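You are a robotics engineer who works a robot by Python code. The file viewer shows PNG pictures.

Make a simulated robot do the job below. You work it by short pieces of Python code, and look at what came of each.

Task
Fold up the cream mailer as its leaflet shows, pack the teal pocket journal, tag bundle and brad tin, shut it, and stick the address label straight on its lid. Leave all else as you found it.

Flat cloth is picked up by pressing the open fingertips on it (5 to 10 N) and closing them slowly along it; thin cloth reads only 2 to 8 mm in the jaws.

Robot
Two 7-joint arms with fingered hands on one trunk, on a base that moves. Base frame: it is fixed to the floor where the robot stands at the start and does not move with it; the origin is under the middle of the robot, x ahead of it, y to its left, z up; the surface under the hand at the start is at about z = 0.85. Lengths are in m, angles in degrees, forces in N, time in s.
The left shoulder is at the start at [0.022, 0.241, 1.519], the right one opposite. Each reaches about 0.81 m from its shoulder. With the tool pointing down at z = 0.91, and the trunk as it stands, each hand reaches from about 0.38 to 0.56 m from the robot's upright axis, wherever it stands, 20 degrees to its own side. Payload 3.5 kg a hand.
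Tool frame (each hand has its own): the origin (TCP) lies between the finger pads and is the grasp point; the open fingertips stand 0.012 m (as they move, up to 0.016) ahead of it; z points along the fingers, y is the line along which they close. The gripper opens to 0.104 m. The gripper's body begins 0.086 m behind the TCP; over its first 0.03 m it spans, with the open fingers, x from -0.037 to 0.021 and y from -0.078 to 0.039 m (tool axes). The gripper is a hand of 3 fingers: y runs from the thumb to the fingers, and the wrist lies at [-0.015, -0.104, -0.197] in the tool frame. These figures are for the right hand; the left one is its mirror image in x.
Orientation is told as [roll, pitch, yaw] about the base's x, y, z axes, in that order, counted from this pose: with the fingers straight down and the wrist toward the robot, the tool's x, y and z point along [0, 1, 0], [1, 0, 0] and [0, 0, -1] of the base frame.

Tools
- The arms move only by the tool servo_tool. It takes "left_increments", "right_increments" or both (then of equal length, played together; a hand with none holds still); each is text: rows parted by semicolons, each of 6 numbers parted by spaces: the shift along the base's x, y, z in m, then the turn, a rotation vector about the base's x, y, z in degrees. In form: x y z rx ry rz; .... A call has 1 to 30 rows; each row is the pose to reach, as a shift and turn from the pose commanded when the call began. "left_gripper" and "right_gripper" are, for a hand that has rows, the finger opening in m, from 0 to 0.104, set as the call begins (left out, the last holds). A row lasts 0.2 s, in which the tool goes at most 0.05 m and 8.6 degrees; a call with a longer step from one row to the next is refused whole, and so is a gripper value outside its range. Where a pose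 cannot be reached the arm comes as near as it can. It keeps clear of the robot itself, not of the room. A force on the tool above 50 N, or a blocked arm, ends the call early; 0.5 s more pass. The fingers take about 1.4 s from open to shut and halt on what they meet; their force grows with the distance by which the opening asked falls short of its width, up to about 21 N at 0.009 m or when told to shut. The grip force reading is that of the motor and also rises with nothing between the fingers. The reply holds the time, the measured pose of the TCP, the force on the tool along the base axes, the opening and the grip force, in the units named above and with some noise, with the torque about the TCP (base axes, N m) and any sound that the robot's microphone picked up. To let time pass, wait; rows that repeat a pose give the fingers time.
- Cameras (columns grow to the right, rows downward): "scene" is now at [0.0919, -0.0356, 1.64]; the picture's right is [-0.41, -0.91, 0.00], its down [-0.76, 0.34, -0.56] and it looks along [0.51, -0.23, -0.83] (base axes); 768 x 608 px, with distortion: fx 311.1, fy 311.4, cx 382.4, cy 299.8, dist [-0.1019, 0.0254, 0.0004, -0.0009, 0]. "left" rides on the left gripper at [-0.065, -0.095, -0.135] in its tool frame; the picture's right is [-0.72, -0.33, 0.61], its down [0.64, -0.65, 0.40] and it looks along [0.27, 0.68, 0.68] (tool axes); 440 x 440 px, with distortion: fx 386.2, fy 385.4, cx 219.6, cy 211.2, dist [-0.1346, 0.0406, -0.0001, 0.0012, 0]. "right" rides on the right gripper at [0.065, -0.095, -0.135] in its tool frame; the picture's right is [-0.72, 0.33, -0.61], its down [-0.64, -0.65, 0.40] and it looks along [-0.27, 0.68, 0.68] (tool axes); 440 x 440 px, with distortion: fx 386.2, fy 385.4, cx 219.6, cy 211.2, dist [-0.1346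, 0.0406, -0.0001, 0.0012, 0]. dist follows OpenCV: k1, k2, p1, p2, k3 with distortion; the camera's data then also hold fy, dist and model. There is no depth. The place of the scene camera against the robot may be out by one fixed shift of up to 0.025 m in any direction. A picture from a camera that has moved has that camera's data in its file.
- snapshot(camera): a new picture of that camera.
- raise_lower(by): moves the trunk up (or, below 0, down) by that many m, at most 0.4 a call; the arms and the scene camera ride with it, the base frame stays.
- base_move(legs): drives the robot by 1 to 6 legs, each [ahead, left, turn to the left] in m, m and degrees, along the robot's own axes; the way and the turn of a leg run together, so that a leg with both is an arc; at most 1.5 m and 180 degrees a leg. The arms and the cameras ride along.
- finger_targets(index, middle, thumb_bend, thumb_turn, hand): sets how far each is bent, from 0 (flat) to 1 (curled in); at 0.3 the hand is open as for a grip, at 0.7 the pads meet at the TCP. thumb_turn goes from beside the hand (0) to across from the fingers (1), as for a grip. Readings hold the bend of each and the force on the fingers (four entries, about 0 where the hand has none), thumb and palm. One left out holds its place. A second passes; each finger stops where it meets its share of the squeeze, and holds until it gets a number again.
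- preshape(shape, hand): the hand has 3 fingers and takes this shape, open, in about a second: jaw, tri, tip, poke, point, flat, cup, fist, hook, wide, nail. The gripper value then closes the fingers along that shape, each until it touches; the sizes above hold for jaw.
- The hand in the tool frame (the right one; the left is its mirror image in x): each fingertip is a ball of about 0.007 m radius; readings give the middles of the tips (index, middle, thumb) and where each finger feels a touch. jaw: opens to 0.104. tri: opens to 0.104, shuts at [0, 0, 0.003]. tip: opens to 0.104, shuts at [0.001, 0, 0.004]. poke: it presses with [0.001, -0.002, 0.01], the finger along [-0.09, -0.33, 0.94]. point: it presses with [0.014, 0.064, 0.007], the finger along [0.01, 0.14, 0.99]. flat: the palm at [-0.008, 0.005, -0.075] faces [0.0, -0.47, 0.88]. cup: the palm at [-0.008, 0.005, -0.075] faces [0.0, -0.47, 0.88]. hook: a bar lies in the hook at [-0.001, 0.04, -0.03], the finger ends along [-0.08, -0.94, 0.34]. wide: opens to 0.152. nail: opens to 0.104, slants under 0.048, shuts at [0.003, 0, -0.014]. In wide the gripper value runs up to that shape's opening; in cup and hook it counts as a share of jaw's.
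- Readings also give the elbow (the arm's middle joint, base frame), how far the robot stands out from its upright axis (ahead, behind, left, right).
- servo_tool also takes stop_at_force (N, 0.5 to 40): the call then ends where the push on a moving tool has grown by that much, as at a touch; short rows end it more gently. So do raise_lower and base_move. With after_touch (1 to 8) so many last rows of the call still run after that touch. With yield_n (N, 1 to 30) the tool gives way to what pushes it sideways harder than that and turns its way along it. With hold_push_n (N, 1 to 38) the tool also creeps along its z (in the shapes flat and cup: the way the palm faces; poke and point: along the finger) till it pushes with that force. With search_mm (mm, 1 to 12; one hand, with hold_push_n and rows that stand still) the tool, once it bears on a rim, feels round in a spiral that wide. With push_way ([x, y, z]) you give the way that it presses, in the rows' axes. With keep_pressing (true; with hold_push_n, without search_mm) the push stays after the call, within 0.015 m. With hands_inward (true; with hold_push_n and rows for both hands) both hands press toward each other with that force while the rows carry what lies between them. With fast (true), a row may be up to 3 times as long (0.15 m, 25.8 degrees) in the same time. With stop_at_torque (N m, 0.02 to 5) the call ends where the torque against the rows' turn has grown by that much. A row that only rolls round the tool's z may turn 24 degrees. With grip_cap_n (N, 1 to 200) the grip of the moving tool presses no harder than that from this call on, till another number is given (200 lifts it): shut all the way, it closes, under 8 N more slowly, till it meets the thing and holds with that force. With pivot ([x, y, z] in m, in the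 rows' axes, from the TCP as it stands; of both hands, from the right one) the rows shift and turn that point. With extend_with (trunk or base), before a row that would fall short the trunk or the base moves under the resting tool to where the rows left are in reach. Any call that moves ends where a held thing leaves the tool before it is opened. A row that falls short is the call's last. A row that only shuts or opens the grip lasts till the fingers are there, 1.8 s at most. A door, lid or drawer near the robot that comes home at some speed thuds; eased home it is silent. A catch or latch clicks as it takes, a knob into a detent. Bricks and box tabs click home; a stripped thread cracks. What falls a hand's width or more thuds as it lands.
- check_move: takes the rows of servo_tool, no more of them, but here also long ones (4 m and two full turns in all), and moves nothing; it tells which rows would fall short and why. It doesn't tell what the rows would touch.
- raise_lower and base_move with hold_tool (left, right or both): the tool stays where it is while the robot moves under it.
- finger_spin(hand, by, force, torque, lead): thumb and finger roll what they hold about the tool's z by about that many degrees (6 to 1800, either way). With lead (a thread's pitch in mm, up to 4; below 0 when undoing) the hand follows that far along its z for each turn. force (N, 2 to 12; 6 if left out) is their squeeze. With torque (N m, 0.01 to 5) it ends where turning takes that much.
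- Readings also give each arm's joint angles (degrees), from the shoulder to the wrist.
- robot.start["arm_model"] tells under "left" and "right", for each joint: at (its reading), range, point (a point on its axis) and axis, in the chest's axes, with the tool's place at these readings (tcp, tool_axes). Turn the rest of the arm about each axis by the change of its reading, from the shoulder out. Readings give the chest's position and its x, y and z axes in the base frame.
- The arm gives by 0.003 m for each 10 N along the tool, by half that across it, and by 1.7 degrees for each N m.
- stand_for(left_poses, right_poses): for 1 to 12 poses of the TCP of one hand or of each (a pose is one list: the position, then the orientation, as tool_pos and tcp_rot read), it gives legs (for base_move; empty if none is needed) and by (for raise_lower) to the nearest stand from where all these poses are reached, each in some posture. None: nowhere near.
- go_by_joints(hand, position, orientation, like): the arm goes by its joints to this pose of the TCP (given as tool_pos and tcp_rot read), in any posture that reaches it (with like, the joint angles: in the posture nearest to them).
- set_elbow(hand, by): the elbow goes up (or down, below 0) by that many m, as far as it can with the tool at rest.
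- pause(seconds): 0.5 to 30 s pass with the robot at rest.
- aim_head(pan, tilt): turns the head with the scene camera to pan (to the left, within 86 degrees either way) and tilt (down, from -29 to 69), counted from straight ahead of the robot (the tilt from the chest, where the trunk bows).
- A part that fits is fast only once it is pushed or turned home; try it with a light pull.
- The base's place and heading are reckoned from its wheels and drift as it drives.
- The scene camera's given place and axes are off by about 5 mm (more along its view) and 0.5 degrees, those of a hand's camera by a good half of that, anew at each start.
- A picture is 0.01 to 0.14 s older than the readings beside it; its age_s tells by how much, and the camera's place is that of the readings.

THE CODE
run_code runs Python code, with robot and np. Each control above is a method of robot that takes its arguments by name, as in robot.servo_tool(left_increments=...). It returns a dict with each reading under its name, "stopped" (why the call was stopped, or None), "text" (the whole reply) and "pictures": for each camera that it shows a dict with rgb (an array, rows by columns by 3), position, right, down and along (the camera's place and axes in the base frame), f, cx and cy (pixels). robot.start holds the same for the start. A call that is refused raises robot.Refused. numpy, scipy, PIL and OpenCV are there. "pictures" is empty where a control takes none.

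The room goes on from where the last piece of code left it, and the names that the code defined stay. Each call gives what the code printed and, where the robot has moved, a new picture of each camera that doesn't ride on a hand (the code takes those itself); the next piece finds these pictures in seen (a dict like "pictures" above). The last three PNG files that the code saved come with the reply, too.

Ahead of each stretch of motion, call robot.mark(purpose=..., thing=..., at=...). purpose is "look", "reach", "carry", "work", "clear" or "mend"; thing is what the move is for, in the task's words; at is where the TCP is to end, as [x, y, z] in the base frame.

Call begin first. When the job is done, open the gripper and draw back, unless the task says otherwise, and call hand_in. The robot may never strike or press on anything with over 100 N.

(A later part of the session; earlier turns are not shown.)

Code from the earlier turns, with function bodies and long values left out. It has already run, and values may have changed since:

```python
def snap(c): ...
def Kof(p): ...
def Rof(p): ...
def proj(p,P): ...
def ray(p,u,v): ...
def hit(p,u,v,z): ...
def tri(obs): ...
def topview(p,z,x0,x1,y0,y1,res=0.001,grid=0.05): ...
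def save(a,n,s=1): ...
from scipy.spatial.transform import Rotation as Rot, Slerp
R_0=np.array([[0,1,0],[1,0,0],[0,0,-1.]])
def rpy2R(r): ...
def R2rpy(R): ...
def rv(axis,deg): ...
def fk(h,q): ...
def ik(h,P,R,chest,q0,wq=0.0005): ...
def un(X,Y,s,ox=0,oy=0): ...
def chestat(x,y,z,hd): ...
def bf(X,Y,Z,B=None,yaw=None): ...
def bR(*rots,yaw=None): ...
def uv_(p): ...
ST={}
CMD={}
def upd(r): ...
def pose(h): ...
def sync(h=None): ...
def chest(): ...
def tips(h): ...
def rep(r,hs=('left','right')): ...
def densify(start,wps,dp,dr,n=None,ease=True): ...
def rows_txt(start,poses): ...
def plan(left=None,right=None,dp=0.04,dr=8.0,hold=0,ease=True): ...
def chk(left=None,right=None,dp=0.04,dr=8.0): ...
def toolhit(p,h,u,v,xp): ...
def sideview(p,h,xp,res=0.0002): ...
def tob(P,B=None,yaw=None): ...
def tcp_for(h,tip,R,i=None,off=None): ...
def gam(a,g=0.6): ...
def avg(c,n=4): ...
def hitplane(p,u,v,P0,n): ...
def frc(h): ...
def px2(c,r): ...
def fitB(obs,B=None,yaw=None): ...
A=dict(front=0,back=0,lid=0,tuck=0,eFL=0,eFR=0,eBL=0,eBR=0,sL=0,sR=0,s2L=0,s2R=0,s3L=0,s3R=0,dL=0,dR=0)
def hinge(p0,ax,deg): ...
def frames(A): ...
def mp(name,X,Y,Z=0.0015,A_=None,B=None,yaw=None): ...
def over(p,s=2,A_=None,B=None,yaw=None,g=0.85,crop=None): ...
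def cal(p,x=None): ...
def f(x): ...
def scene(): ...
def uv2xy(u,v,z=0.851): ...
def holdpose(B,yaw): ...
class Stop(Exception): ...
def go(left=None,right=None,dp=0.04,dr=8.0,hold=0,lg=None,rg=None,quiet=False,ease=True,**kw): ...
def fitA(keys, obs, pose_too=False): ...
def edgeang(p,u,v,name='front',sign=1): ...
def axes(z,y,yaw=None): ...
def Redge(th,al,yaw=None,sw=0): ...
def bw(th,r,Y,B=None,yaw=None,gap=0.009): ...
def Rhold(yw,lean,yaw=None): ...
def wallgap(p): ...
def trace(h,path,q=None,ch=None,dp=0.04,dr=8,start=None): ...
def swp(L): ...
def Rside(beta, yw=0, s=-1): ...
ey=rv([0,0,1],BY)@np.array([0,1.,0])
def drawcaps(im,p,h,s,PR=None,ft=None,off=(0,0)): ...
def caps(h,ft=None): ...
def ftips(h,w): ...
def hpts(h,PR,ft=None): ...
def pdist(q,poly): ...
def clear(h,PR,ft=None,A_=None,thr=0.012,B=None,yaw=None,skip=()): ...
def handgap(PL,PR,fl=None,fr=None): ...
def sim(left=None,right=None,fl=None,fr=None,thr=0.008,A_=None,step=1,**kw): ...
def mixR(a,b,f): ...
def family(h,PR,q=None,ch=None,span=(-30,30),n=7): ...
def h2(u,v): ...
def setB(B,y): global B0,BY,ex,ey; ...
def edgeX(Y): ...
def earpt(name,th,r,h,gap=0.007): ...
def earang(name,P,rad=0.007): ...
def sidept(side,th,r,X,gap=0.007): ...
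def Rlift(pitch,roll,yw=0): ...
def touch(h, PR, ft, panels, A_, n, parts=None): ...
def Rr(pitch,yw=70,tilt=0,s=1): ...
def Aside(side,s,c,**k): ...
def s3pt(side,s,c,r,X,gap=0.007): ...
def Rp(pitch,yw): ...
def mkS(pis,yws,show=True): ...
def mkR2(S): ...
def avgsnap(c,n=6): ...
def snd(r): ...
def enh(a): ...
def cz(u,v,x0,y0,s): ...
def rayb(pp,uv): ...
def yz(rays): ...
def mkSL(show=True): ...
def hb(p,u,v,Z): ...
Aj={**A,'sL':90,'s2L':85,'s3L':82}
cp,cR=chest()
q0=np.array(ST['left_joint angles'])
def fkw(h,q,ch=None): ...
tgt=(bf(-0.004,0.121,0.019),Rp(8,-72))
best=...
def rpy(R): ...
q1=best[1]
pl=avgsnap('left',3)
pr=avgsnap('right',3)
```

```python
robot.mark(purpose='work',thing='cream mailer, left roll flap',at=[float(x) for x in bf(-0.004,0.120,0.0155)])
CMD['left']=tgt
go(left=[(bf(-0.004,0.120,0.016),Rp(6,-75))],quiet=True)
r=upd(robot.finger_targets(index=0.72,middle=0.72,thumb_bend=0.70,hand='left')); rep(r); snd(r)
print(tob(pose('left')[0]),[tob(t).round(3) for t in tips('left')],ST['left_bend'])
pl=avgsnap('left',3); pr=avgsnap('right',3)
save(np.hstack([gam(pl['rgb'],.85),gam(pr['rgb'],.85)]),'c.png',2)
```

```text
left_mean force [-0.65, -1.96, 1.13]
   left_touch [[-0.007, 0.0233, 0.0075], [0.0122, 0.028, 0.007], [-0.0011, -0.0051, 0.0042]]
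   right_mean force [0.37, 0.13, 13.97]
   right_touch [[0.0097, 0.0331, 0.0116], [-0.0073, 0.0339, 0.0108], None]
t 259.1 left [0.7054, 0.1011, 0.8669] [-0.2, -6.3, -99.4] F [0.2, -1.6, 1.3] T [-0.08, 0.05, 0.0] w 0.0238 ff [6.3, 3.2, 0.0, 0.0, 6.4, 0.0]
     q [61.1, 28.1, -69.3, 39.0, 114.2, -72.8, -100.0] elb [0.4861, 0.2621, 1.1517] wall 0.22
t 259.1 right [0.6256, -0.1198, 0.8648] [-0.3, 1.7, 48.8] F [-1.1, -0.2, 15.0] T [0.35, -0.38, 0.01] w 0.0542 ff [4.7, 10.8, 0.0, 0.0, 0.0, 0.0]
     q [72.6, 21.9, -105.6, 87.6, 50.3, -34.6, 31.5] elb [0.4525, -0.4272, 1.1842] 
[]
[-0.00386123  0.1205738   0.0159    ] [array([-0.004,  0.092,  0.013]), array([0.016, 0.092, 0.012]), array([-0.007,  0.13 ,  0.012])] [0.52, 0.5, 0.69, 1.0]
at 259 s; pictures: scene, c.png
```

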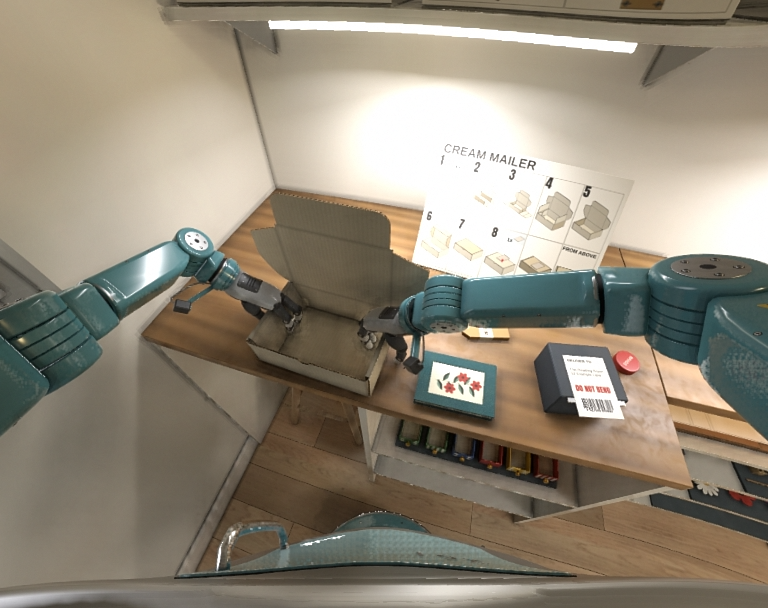

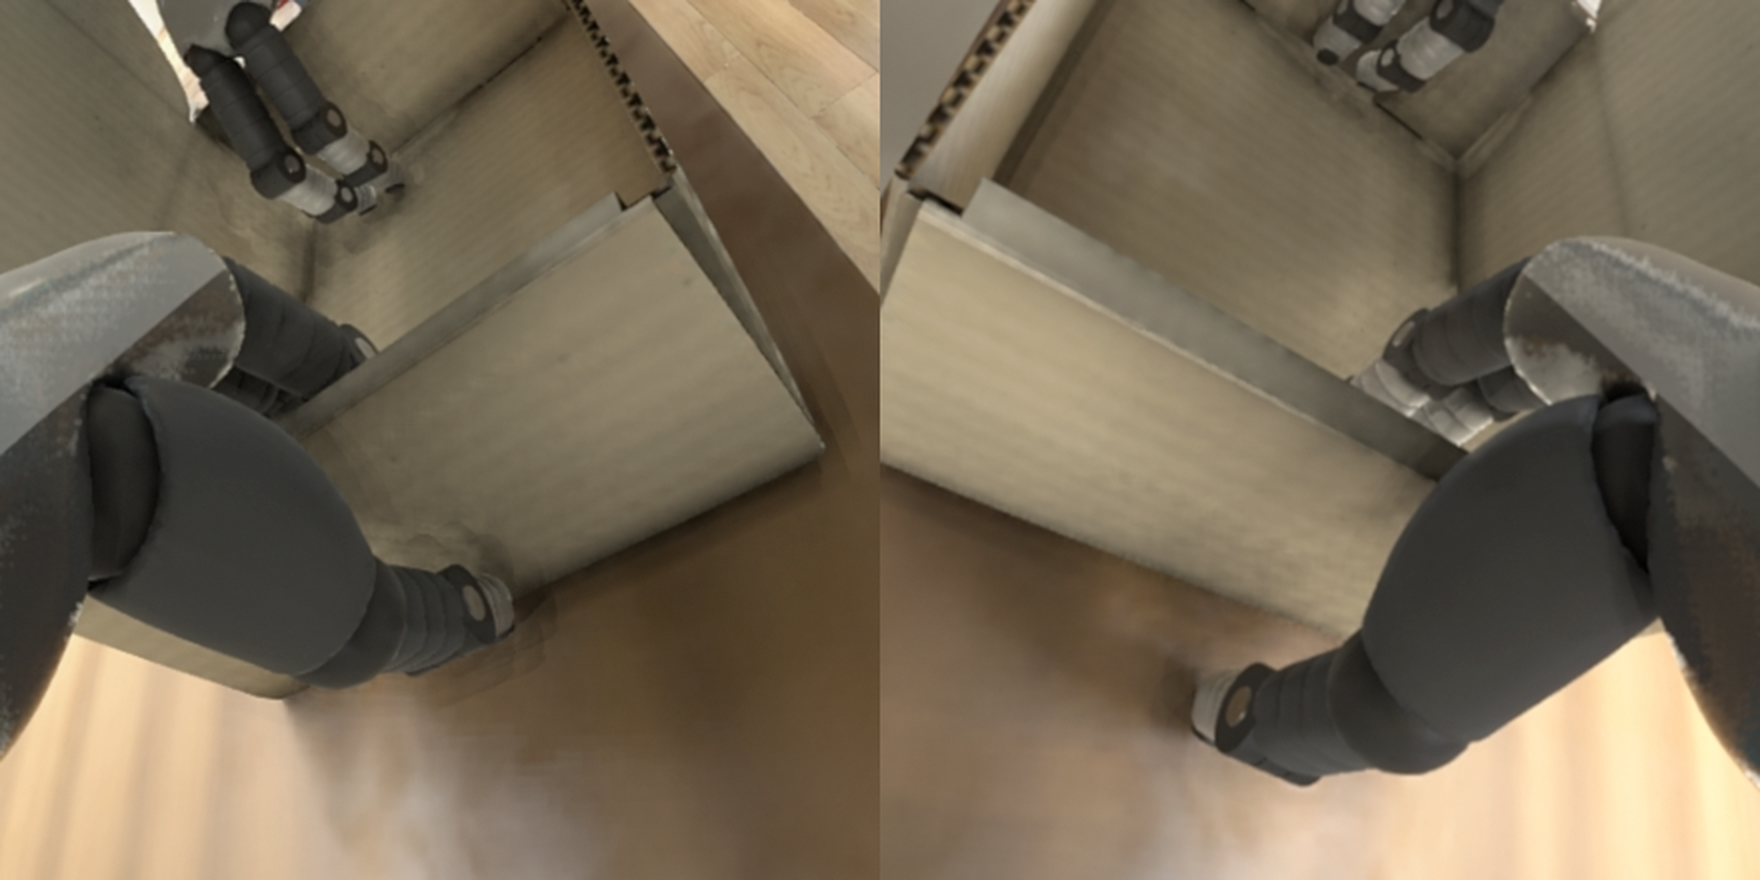

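```python
for k in range(2):
    r=go(left=[CMD['left']],hold=4,lg=0.0,quiet=True); rep(r,('left',)); snd(r)
    print([tob(t).round(3) for t in tips('left')],ST['left_bend'],ST['left_grasp_force'])
    if 'heard' in r: break
pl=avgsnap('left',3); pr=avgsnap('right',3)
save(np.hstack([gam(pl['rgb'],.85),gam(pr['rgb'],.85)]),'c.png',2)
```

```text
left_mean force [1.27, -0.17, 0.17]
   left_touch [[-0.006, 0.0142, 0.0058], [0.013, 0.0188, 0.0025], [-0.0014, -0.0034, 0.0031]]
   right_mean force [-1.6, -1.17, 16.04]
   right_touch [[0.0098, 0.0389, 0.0122], [-0.0101, 0.0351, 0.0119], None]
t 260.6 left [0.7059, 0.1027, 0.8669] [-0.1, -5.9, -99.6] F [2.4, 1.4, 0.4] T [-0.01, 0.02, 0.06] w 0.0176 ff [13.2, 1.8, 0.1, 0.0, 17.5, 0.0]
     q [61.2, 28.2, -69.4, 38.9, 113.9, -72.8, -100.2] elb [0.4861, 0.2621, 1.1517] wall 0.22
[]
[array([-0.005,  0.101,  0.012]), array([0.014, 0.101, 0.015]), array([-0.006,  0.13 ,  0.013])] [0.6, 0.57, 0.69, 1.0] 21.1
   left_mean force [2.16, 2.0, 0.2]
   left_touch [[-0.006, 0.0146, 0.0052], [0.0131, 0.0186, 0.0027], [-0.0013, -0.0017, 0.0021]]
   right_mean force [-0.58, 1.15, 13.78]
   right_touch [[0.0091, 0.0372, 0.0122], [-0.0089, 0.0337, 0.0123], None]
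t 261.7 left [0.7057, 0.1031, 0.8666] [-0.2, -5.9, -99.5] F [1.4, 2.7, 0.3] T [-0.02, -0.03, 0.08] w 0.0176 ff [13.0, 1.3, 0.0, 0.0, 17.0, 0.1]
     q [61.2, 28.2, -69.4, 38.9, 113.9, -72.8, -100.2] elb [0.4834, 0.2589, 1.154] wall 0.23
[]
[array([-0.006,  0.104,  0.013]), array([0.013, 0.103, 0.015]), array([-0.007,  0.128,  0.013])] [0.61, 0.57, 0.68, 1.0] 21.3
at 262 s; pictures: scene, c.png
```

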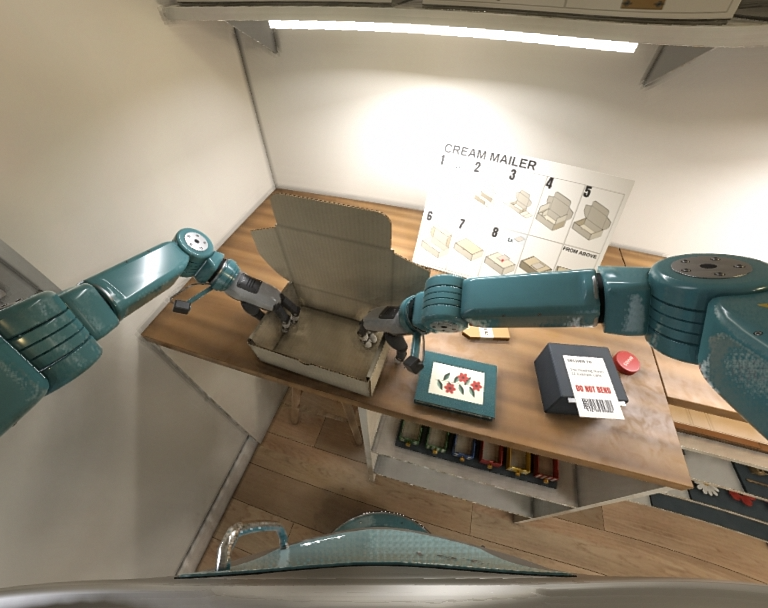

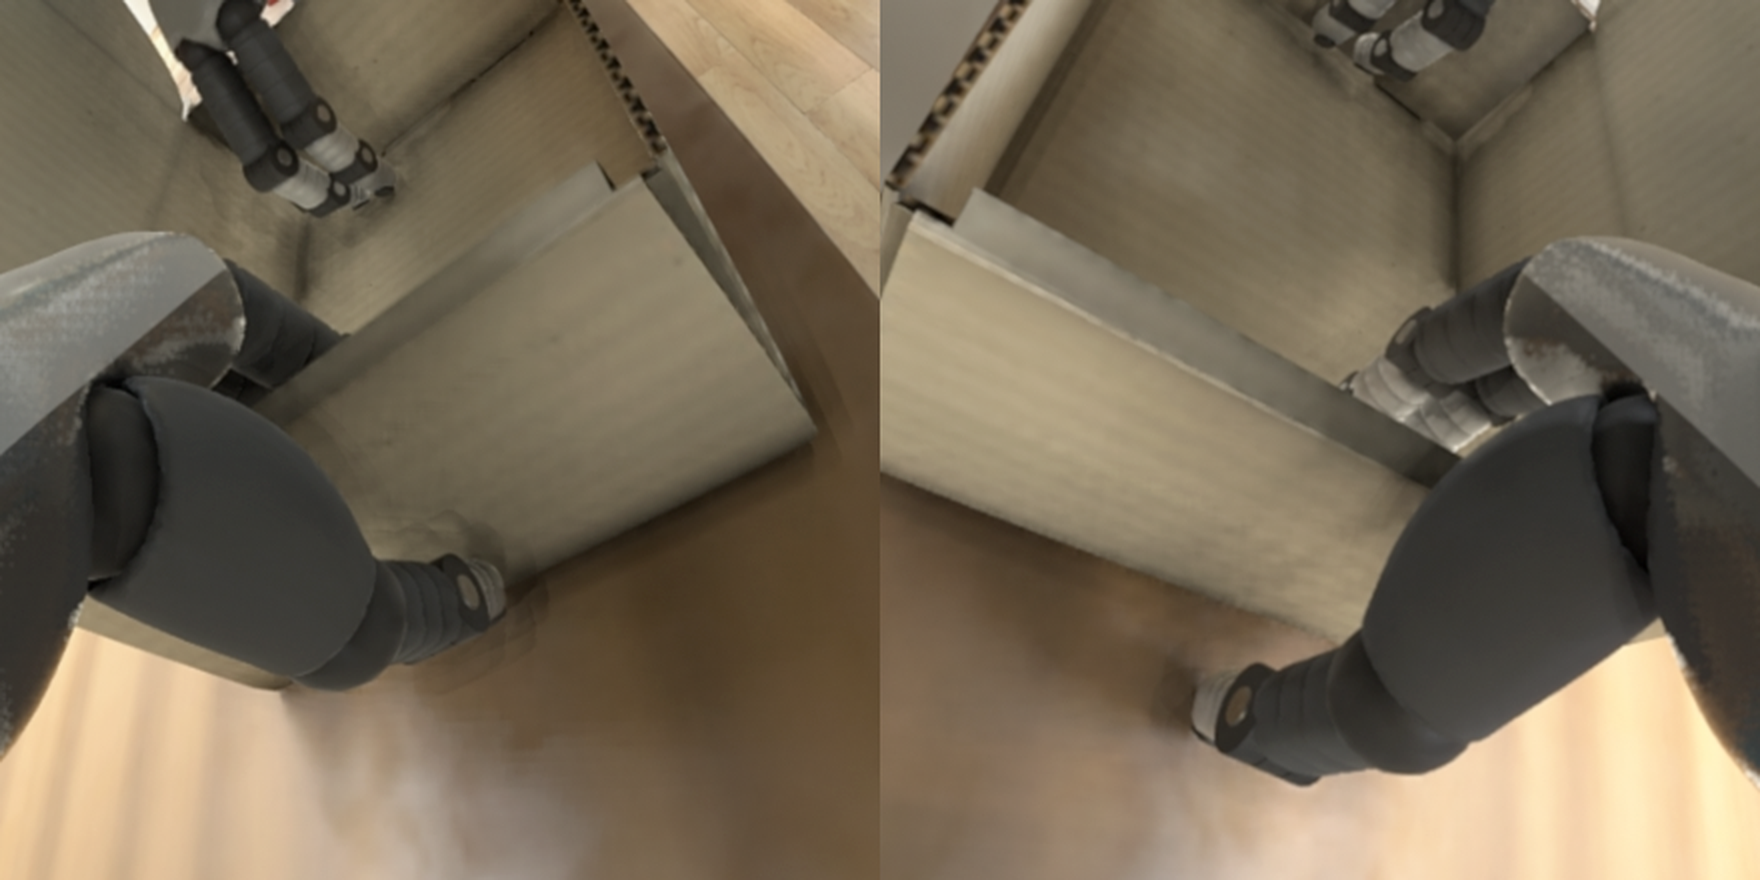

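```python
P0,R0_=CMD['left']; th=P0+R0_@np.array(ST['left_fingertips'][2])
R1=Rp(12,-75); P1=th-R1@np.array(ST['left_fingertips'][2])+ey()*0 if callable(ey) else th-R1@np.array(ST['left_fingertips'][2])
EY=bf(0,1,0)-bf(0,0,0); EX=bf(1,0,0)-bf(0,0,0); EZ=np.array([0,0,1.])
P1=P1-EY*0.005-EZ*0.0005
print(tob(P0),tob(P1))
Aj={**A,'sL':90,'s2L':60,'s3L':115}
ft=np.array(ST['left_fingertips']); print(clear('left',pose('left'),ft,Aj,0.008,skip=('eFL','eBL','base')))
ft2=ft.copy(); ft2[:,1]-=0.005; print(clear('left',(P1,R1),ft2,Aj,0.008,skip=('eFL','eBL','base')))
r=go(left=[(P1,R1)],dr=2,hold=3,lg=0.0); snd(r)
print(tob(pose('left')[0]),[tob(t).round(3) for t in tips('left')],ST['left_bend'],ST['left_grasp_force'])
pl=avgsnap('left',3); pr=avgsnap('right',3)
save(np.hstack([gam(pl['rgb'],.85),gam(pr['rgb'],.85)]),'c.png',2)
```

```text
[-0.004  0.12   0.016] [-0.00407796  0.11529096  0.01613054]
{'sL': ('t2', -2), 's2L': ('t0', 5), 's3L': ('f0', -3), 'TABLE': ('t2', 5)}
{'sL': ('t2', -5), 's2L': ('t0', 4), 's3L': ('f0', 0), 'TABLE': ('t2', 4)}
   left_mean force [1.89, 5.69, 0.01]
   left_touch [[-0.006, 0.0116, 0.0038], [0.0133, 0.017, 0.0017], [-0.0001, -0.0014, 0.0018]]
   right_mean force [-0.83, -3.18, 15.41]
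   right_touch [[0.0106, 0.0347, 0.0114], [-0.0112, 0.033, 0.011], None]
t 263.8 left [0.7024, 0.0998, 0.8656] [0.3, -11.4, -99.3] F [1.8, 5.7, -0.2] T [0.06, 0.01, 0.12] w 0.0159 ff [10.7, 0.4, 0.1, 0.1, 17.2, 0.0]
     q [60.0, 26.4, -66.1, 32.8, 117.5, -76.1, -106.1] elb [0.4795, 0.2526, 1.148] wall 0.23
[]
[-0.00604468  0.11814018  0.0146    ] [array([-0.009,  0.1  ,  0.014]), array([0.01 , 0.099, 0.016]), array([-0.006,  0.123,  0.012])] [0.63, 0.58, 0.75, 1.0] 21.2
at 264 s; pictures: scene, c.png
```

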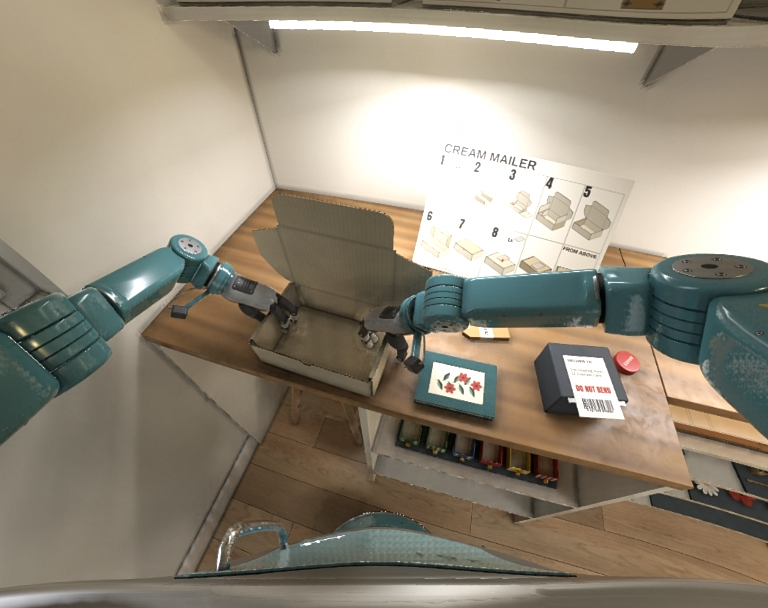

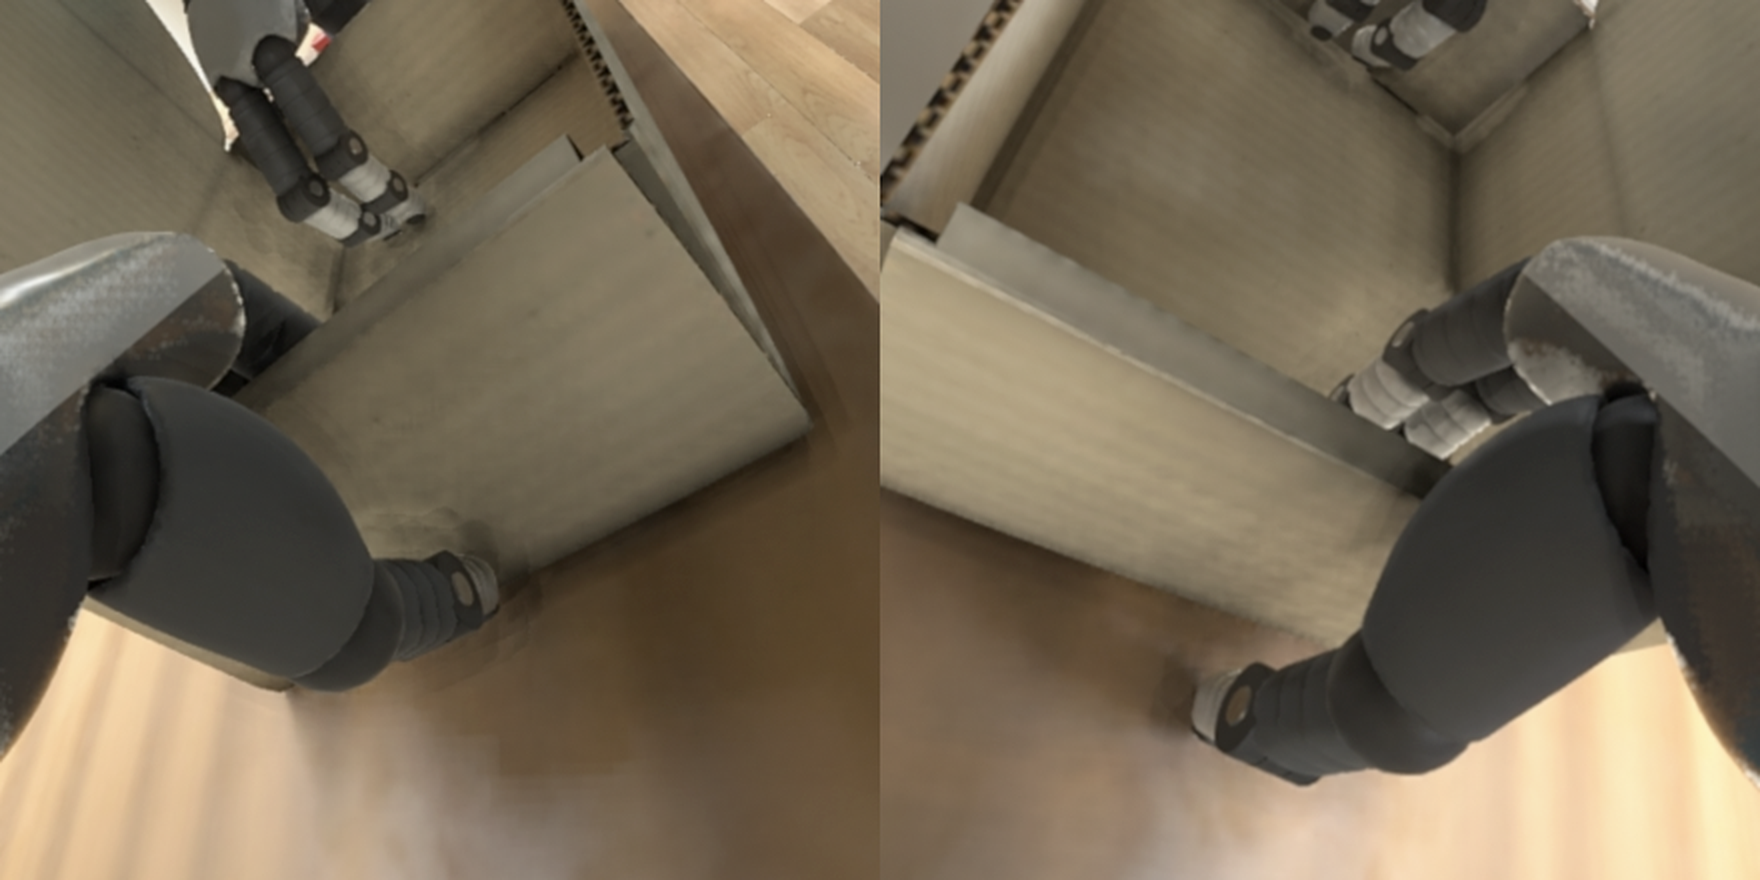

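```python
P2=CMD['left'][0]+EY*0.009
r=go(left=[(P2,Rp(11,-78))],dp=0.003,dr=2,hold=3,lg=0.0); snd(r)
print(tob(pose('left')[0]),[tob(t).round(4) for t in tips('left')],ST['left_bend'],ST['left_grasp_force'])
pl=avgsnap('left',3); pr=avgsnap('right',6)
save(np.hstack([gam(pl['rgb'],.85),gam(pr['rgb'],.85)]),'c.png',2)
save(enh(pr['rgb'][0:120,160:380]),'a.png',6)
```

```text
left_mean force [1.1, -0.13, 0.26]
   left_touch [[-0.0059, 0.0102, 0.004], [0.0125, 0.0149, 0.0011], [0.0011, 0.0025, 0.001]]
   right_mean force [-1.25, -2.08, 15.17]
   right_touch [None, [-0.0087, 0.0335, 0.0118], None]
t 266.4 left [0.7059, 0.1043, 0.8658] [0.1, -10.9, -102.5] F [1.1, -2.8, 0.1] T [0.12, -0.02, 0.1] w 0.0134 ff [13.6, 2.4, 0.0, 0.0, 14.4, 0.0]
     q [64.1, 17.2, -62.4, 12.5, 112.6, -83.9, -116.8] elb [0.5047, 0.2071, 1.1625] wall 0.26
[]
[-0.00474267  0.12369038  0.0148    ] [array([-0.0088,  0.107 ,  0.0129]), array([0.0104, 0.1053, 0.0173]), array([-0.0028,  0.1263,  0.0141])] [0.63, 0.61, 0.74, 1.0] 21.3
at 266 s; pictures: scene, c.png, a.png
```

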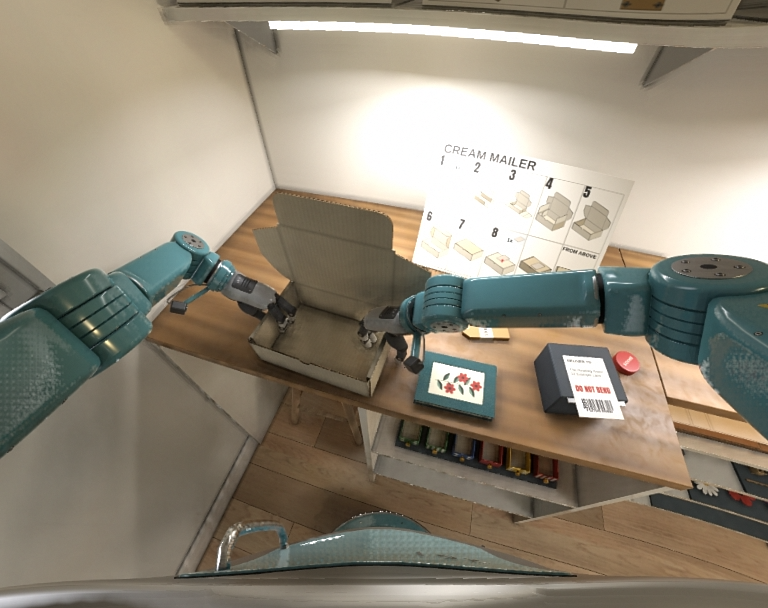

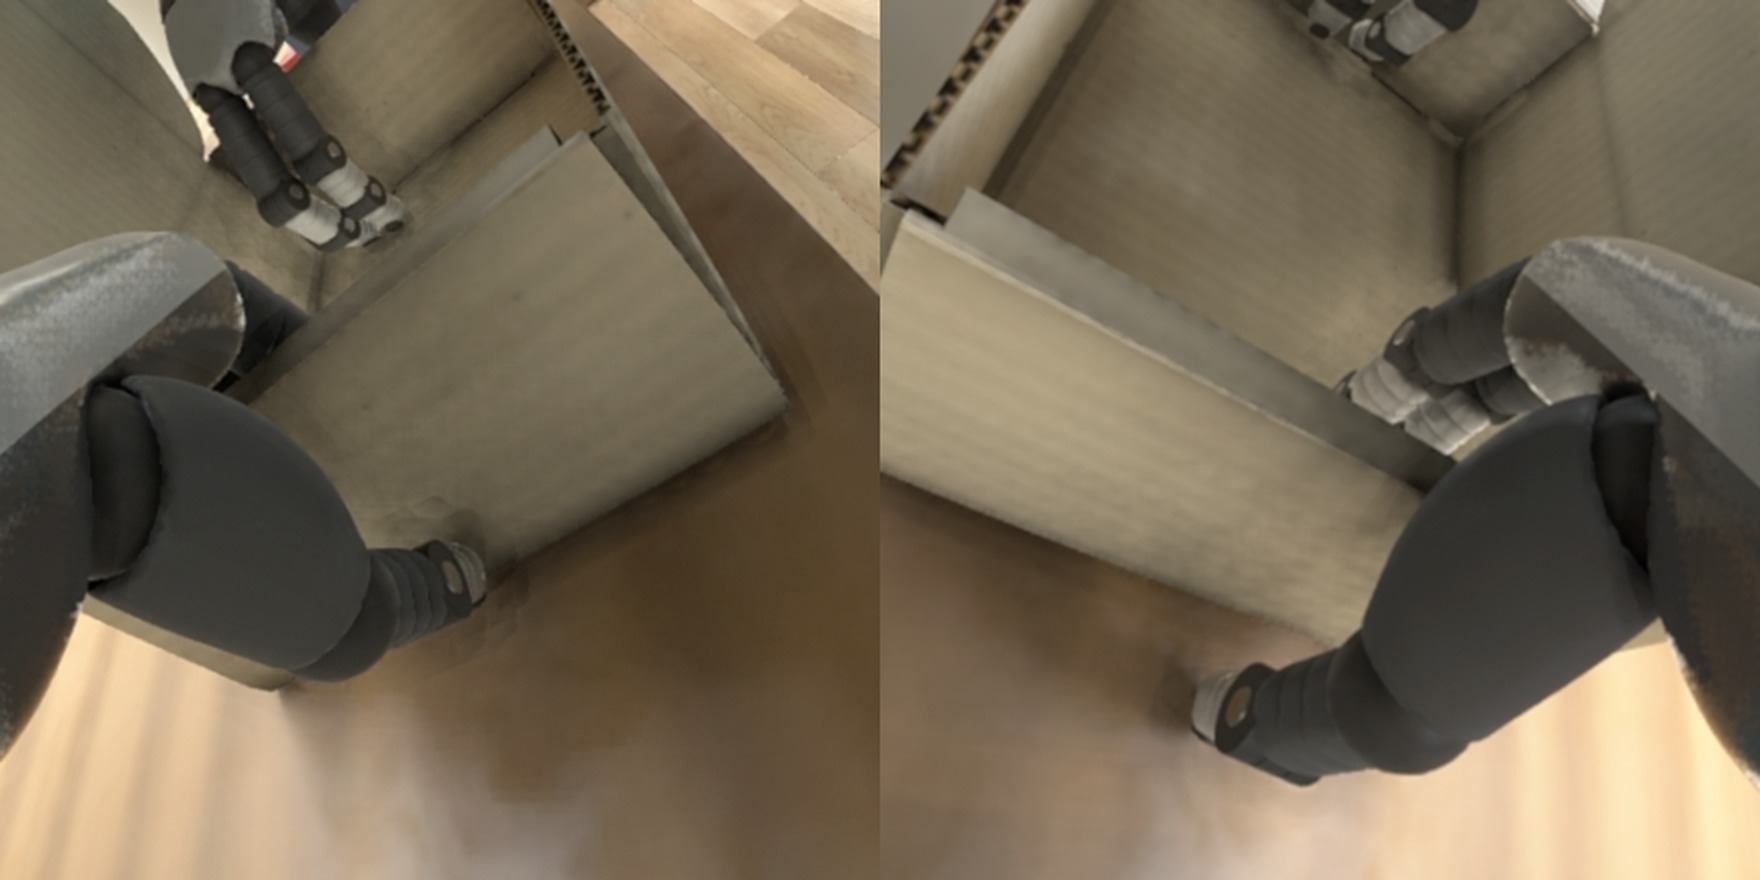

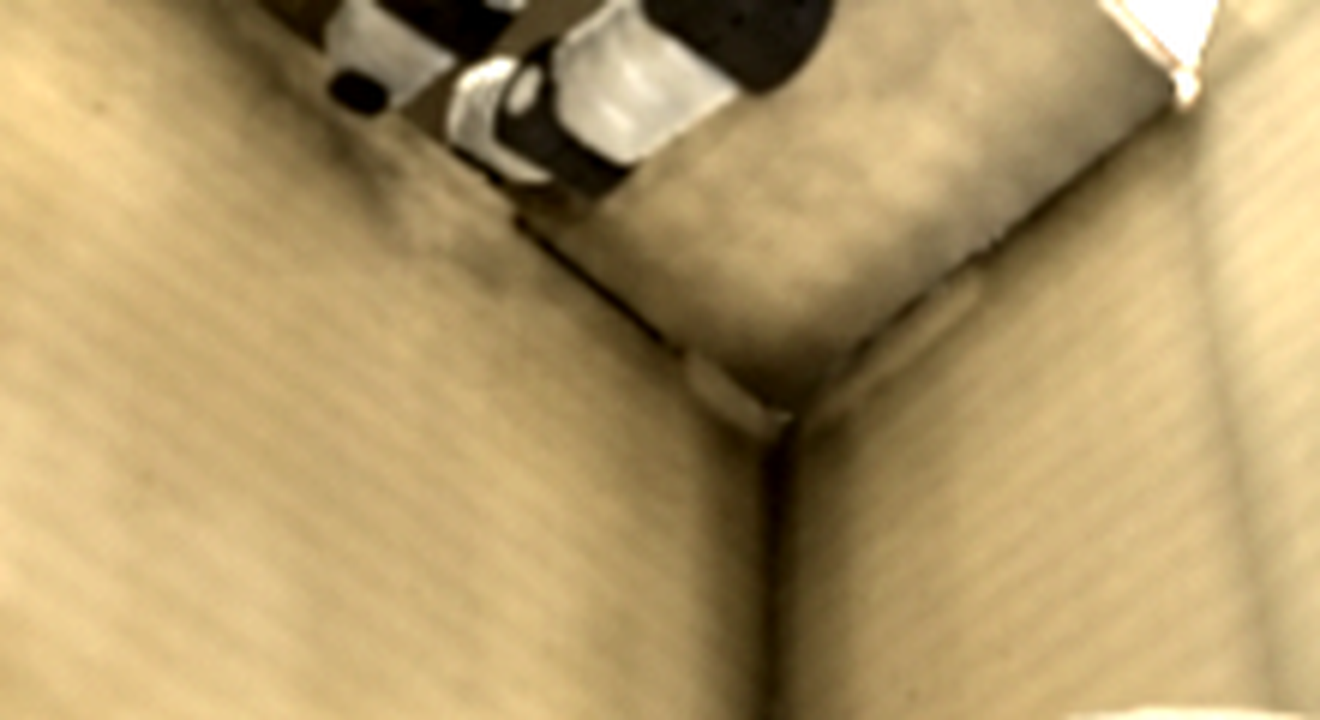

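```python
P0,R0_=CMD['left']; o=np.array(ST['left_fingertips'][2]); th=P0+R0_@o
R1=Rp(2,-74); P1=th-R1@o
print(tob(P1)); trace('left',[(P1,R1)])
r=go(left=[(P1,R1)],dr=2.5,hold=2,lg=0.0); snd(r)
print(tob(pose('left')[0]),[tob(t).round(4) for t in tips('left')],ST['left_bend'],ST['left_grasp_force'])
pl=avgsnap('left',3); pr=avgsnap('right',6)
save(np.hstack([gam(pl['rgb'],.85),gam(pr['rgb'],.85)]),'c.png',2)
```

```text
[-0.00387139  0.12408139  0.01579287]
0 [ 60.  29. -66.  44. 106. -71. -94.] err 0.000 0 elb [0.48 0.27 1.15] wr [0.74 0.21 1.06] wall 0.222 0.187
   left_mean force [0.32, -1.7, -0.12]
   left_touch [[-0.0065, 0.0106, 0.004], [0.0128, 0.0161, 0.0014], [0.0009, 0.0022, 0.0015]]
   right_mean force [-0.15, -0.39, 15.03]
   right_touch [[0.0101, 0.037, 0.0122], [-0.01, 0.0339, 0.0117], None]
t 268.0 left [0.7065, 0.1046, 0.8667] [0.3, -2.0, -98.8] F [0.0, -2.4, -0.6] T [-0.07, 0.01, 0.0] w 0.0128 ff [11.4, 3.6, 0.0, 0.0, 13.2, 0.0]
     q [59.9, 29.7, -66.8, 45.0, 106.8, -71.0, -94.0] elb [0.4823, 0.2694, 1.1511] wall 0.22
[]
[-0.00432267  0.12421345  0.0157    ] [array([-0.0073,  0.1089,  0.0131]), array([0.012 , 0.1067, 0.0149]), array([-0.0032,  0.1276,  0.0148])] [0.64, 0.61, 0.73, 1.0] 21.0
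at 268 s; pictures: scene, c.png
```

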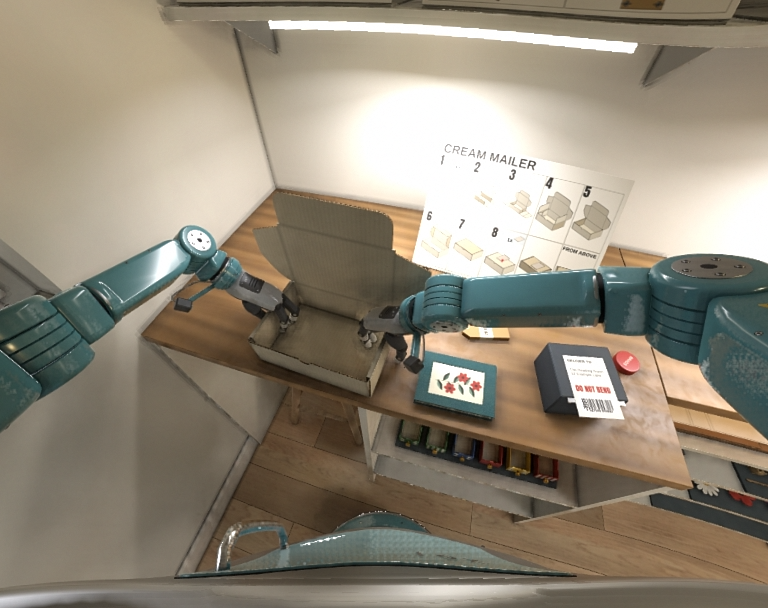

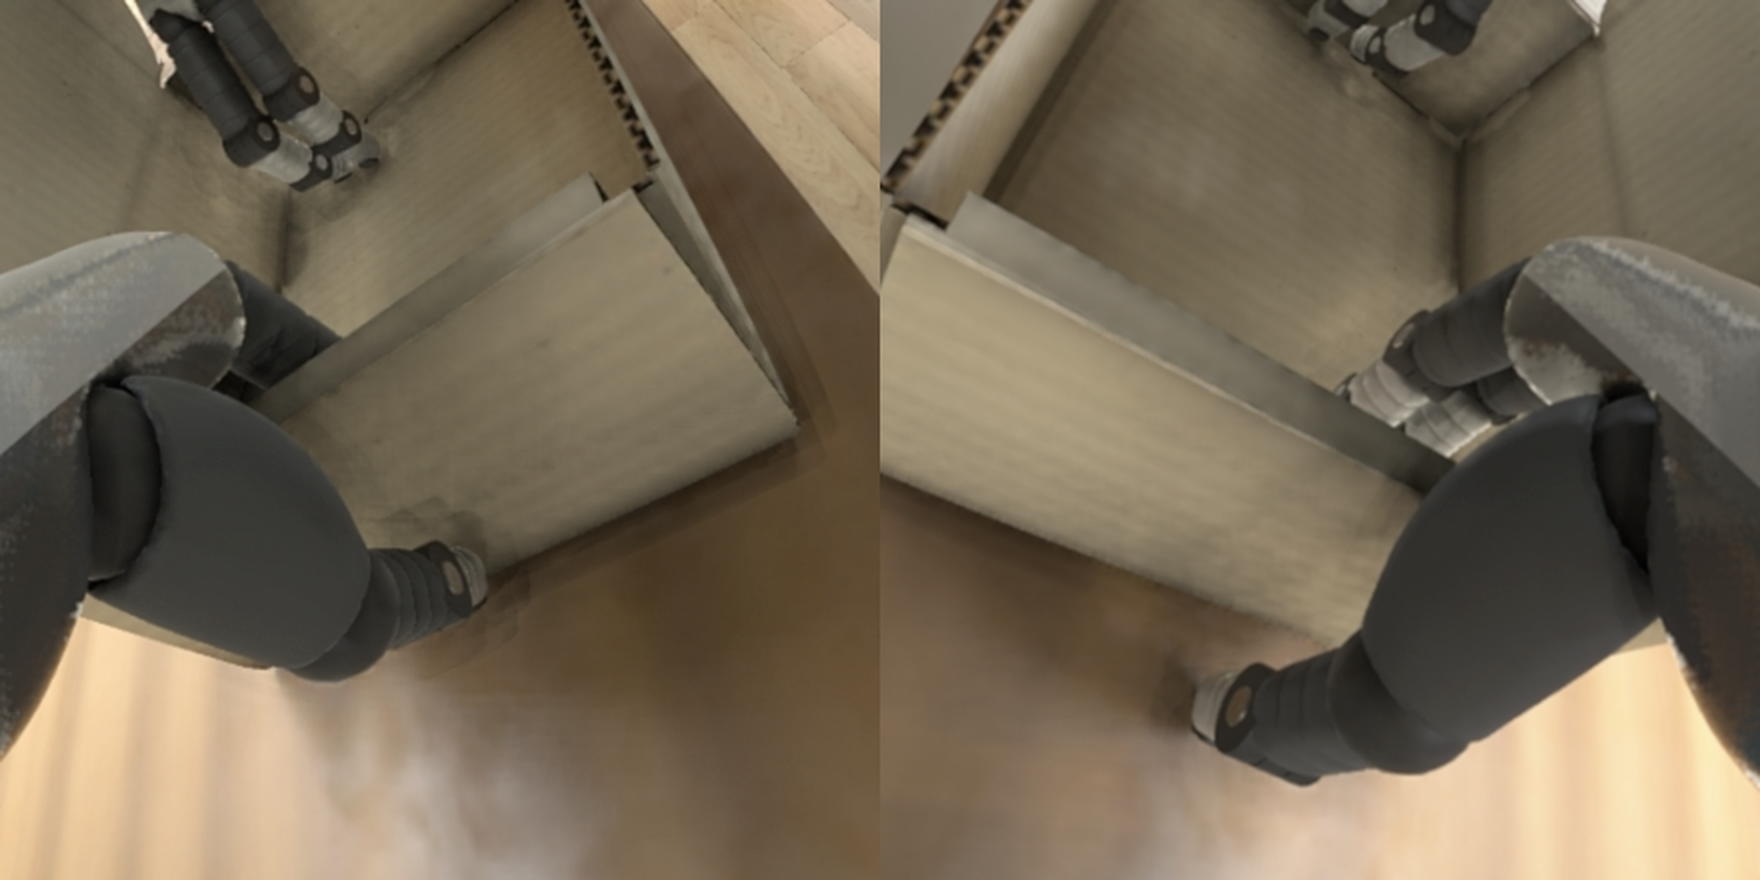

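```python
def hb(p,u,v,Z): return tob(hit(p,(u+.5)/2-.5,(v+.5)/2-.5,0.851+Z)).round(4)
print('L wall bottom front',hb(pl,796,427,0.001),'bottom back',hb(pl,272,668,0.001),'top front',hb(pl,634,187,0.0765),'spine',hb(pl,590,172,0.080),hb(pl,590,172,0.078))
print('R wall top front',hb(pr,905-880,218,0.0765),'spine inner',hb(pr,969-880,191,0.0775))
Aj={**A,'sL':90,'s2L':62,'s3L':118}
PRh=pose('right'); print(tob(PRh[0]))
for yw,pit in [(72,4),(60,4),(80,4),(72,10)]:
    R=Rp(pit,yw); ft=ftips('right',0.055); mid=(np.array(ft[0])+np.array(ft[1]))/2
    Pp=bf(-0.054,0.115,0.090)-R@mid
    print(yw,pit,[tob(Pp+R@np.array(t)).round(3) for t in ft],handgap(pose('left'),(Pp,R),None,ft))
    trace('right',[(PRh[0]+EZ*0.09,PRh[1]),(Pp+EZ*0.015,R),(Pp,R)],start=PRh)
```

```text
L wall bottom front [-0.0788  0.1135  0.001 ] bottom back [0.0813 0.1155 0.001 ] top front [-0.0807  0.1127  0.0765] spine [-0.0765  0.1089  0.08  ] [-0.076   0.1063  0.078 ]
R wall top front [-0.0811 -0.123   0.0765] spine inner [-0.0766 -0.1156  0.0775]
[ 0.01575927 -0.11306561  0.016     ]
72 4 [array([-0.062,  0.118,  0.09 ]), array([-0.046,  0.112,  0.09 ]), array([-0.078,  0.049,  0.086])] ('palm', 'p1', 10)
0 [  83.   26. -102.   99.   58.  -43.   32.] err 0.000 0 elb [ 0.46 -0.45  1.24] wr [ 0.57 -0.2   1.16] 
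1 [ 77. -10. -99.  70.  49. -45.  43.] err 0.000 0 elb [ 0.48 -0.26  1.21] wr [ 0.56 -0.    1.15] 
2 [  75.  -10. -100.   68.   48.  -44.   43.] err 0.000 0 elb [ 0.47 -0.26  1.2 ] wr [ 0.56 -0.    1.13] 
60 4 [array([-0.061,  0.119,  0.09 ]), array([-0.047,  0.111,  0.09 ]), array([-0.091,  0.056,  0.086])] ('palm', 'p1', 10)
0 [  83.   26. -102.   99.   58.  -43.   32.] err 0.000 0 elb [ 0.46 -0.45  1.24] wr [ 0.57 -0.2   1.16] 
1 [ 75. -12. -98.  71.  39. -55.  59.] err 0.000 0 elb [ 0.47 -0.25  1.2 ] wr [0.54 0.02 1.15] 
2 [ 73. -13. -99.  69.  37. -54.  59.] err 0.000 0 elb [ 0.47 -0.24  1.19] wr [0.54 0.02 1.13] 
80 4 [array([-0.062,  0.116,  0.09 ]), array([-0.046,  0.114,  0.09 ]), array([-0.069,  0.047,  0.086])] ('palm', 'p1', 10)
0 [  83.   26. -102.   99.   58.  -43.   32.] err 0.000 0 elb [ 0.46 -0.45  1.24] wr [ 0.57 -0.2   1.16] 
1 [  78.   -9. -100.   68.   59.  -40.   29.] err 0.000 0 elb [ 0.48 -0.27  1.21] wr [ 0.58 -0.02  1.15] 
2 [  76.   -9. -100.   66.   58.  -38.   28.] err 0.000 0 elb [ 0.48 -0.26  1.2 ] wr [ 0.58 -0.02  1.13] 
72 10 [array([-0.062,  0.118,  0.09 ]), array([-0.046,  0.112,  0.09 ]), array([-0.078,  0.05 ,  0.079])] ('palm', 'p1', 13)
0 [  83.   26. -102.   99.   58.  -43.   32.] err 0.000 0 elb [ 0.46 -0.45  1.24] wr [ 0.57 -0.2   1.16] 
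1 [ 73.  -6. -97.  75.  37. -43.  49.] err 0.000 0 elb [ 0.47 -0.28  1.19] wr [ 0.55 -0.02  1.13] 
2 [ 71.  -6. -98.  73.  35. -42.  49.] err 0.000 0 elb [ 0.47 -0.28  1.18] wr [ 0.55 -0.02  1.12]
at 268 s; pictures: none, as the robot has not moved
```

```python
robot.mark(purpose='work',thing='cream mailer, left roll flap',at=[float(x) for x in CMD['left'][0]])
r=go(left=[CMD['left']],hold=2,lg=0.0,grip_cap_n=8); snd(r)
print([tob(t).round(4) for t in tips('left')])
if 'heard' not in r:
    R=Rp(5,82); ft=ftips('right',0.055); mid=(np.array(ft[0])+np.array(ft[1]))/2
    Pp=bf(-0.053,0.1165,0.101)-R@mid
    sync('right'); PRh=CMD['right']
    path=[(PRh[0]+EZ*0.05,PRh[1]),(PRh[0]+EZ*0.095+EY*0.005,PRh[1]),(Pp+EZ*0.012-EY*0.06,R),(Pp,R)]
    sim(right=path,A_=Aj,step=2,dp=0.035)
```

```text
left_mean force [0.03, -1.58, -0.23]
   left_touch [[-0.0061, 0.0095, 0.0042], [0.0129, 0.0158, 0.0016], [-0.0016, 0.0024, 0.0022]]
   right_mean force [0.01, -0.24, 14.27]
   right_touch [[0.01, 0.0351, 0.0113], [-0.0095, 0.0343, 0.0109], None]
t 269.1 left [0.7064, 0.1049, 0.8668] [0.2, -2.0, -99.0] F [-0.5, -1.4, 0.3] T [0.04, 0.0, 0.02] w 0.0134 ff [5.0, 0.4, 0.1, 0.1, 3.8, 0.0]
     q [60.0, 29.7, -66.9, 45.1, 106.8, -71.0, -93.9] elb [0.4823, 0.2694, 1.1511] wall 0.22
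[]
[array([-0.007 ,  0.1085,  0.0116]), array([0.0122, 0.1055, 0.0136]), array([-0.0052,  0.127 ,  0.0149])]
0 R[ 0.016 -0.113  0.023] {'eBR': ('t0', 7), 'sR': ('t0', -4), 's2R': ('t0', -4), 's3R': ('t0', 1)}  
2 R[ 0.016 -0.111  0.082] {}  
4 R[-0.005 -0.073  0.111] {}  
6 R[-0.04  -0.012  0.113] {}  
8 R[-0.06   0.051  0.109] {}  ('palm', 'f1', 25)
10 R[-0.06   0.082  0.102] {}  ('palm', 'p1', 12)
at 269 s; pictures: scene
```

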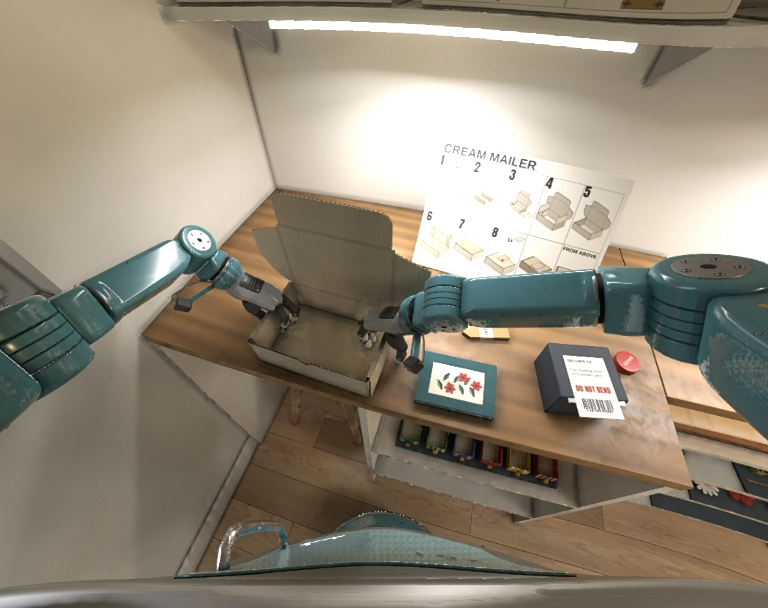

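```python
robot.mark(purpose='reach',thing='cream mailer, left roll flap',at=[float(x) for x in Pp])
r=go(right=path,dp=0.035); sync('right'); print(tob(pose('right')[0]),[tob(t).round(4) for t in tips('right')])
pl=avgsnap('left',3); pr=avgsnap('right',3)
save(np.hstack([over(pl,2,Aj),over(pr,2,Aj)]),'c.png',1)
```

```text
!! right off by 0.0099
   left_touch [[-0.0052, 0.008, 0.0043], None, [-0.0004, 0.0004, 0.002]]
   heard click, click
t 271.7 right [0.634, 0.0869, 0.945] [0.2, -3.6, 57.2] F [0.4, 0.5, 1.2] T [0.01, -0.02, 0.0] w 0.0548 ff [0.1, 0.0, 0.0, 0.0, 0.0, 0.0]
     q [73.8, -8.2, -95.6, 65.8, 59.1, -40.9, 21.4] elb [0.4743, -0.2663, 1.193] 
[-0.06281532  0.0778653   0.094     ] [array([-0.0642,  0.112 ,  0.093 ]), array([-0.0471,  0.1113,  0.0928]), array([-0.0675,  0.0436,  0.0886])]
at 272 s; pictures: scene, c.png
```

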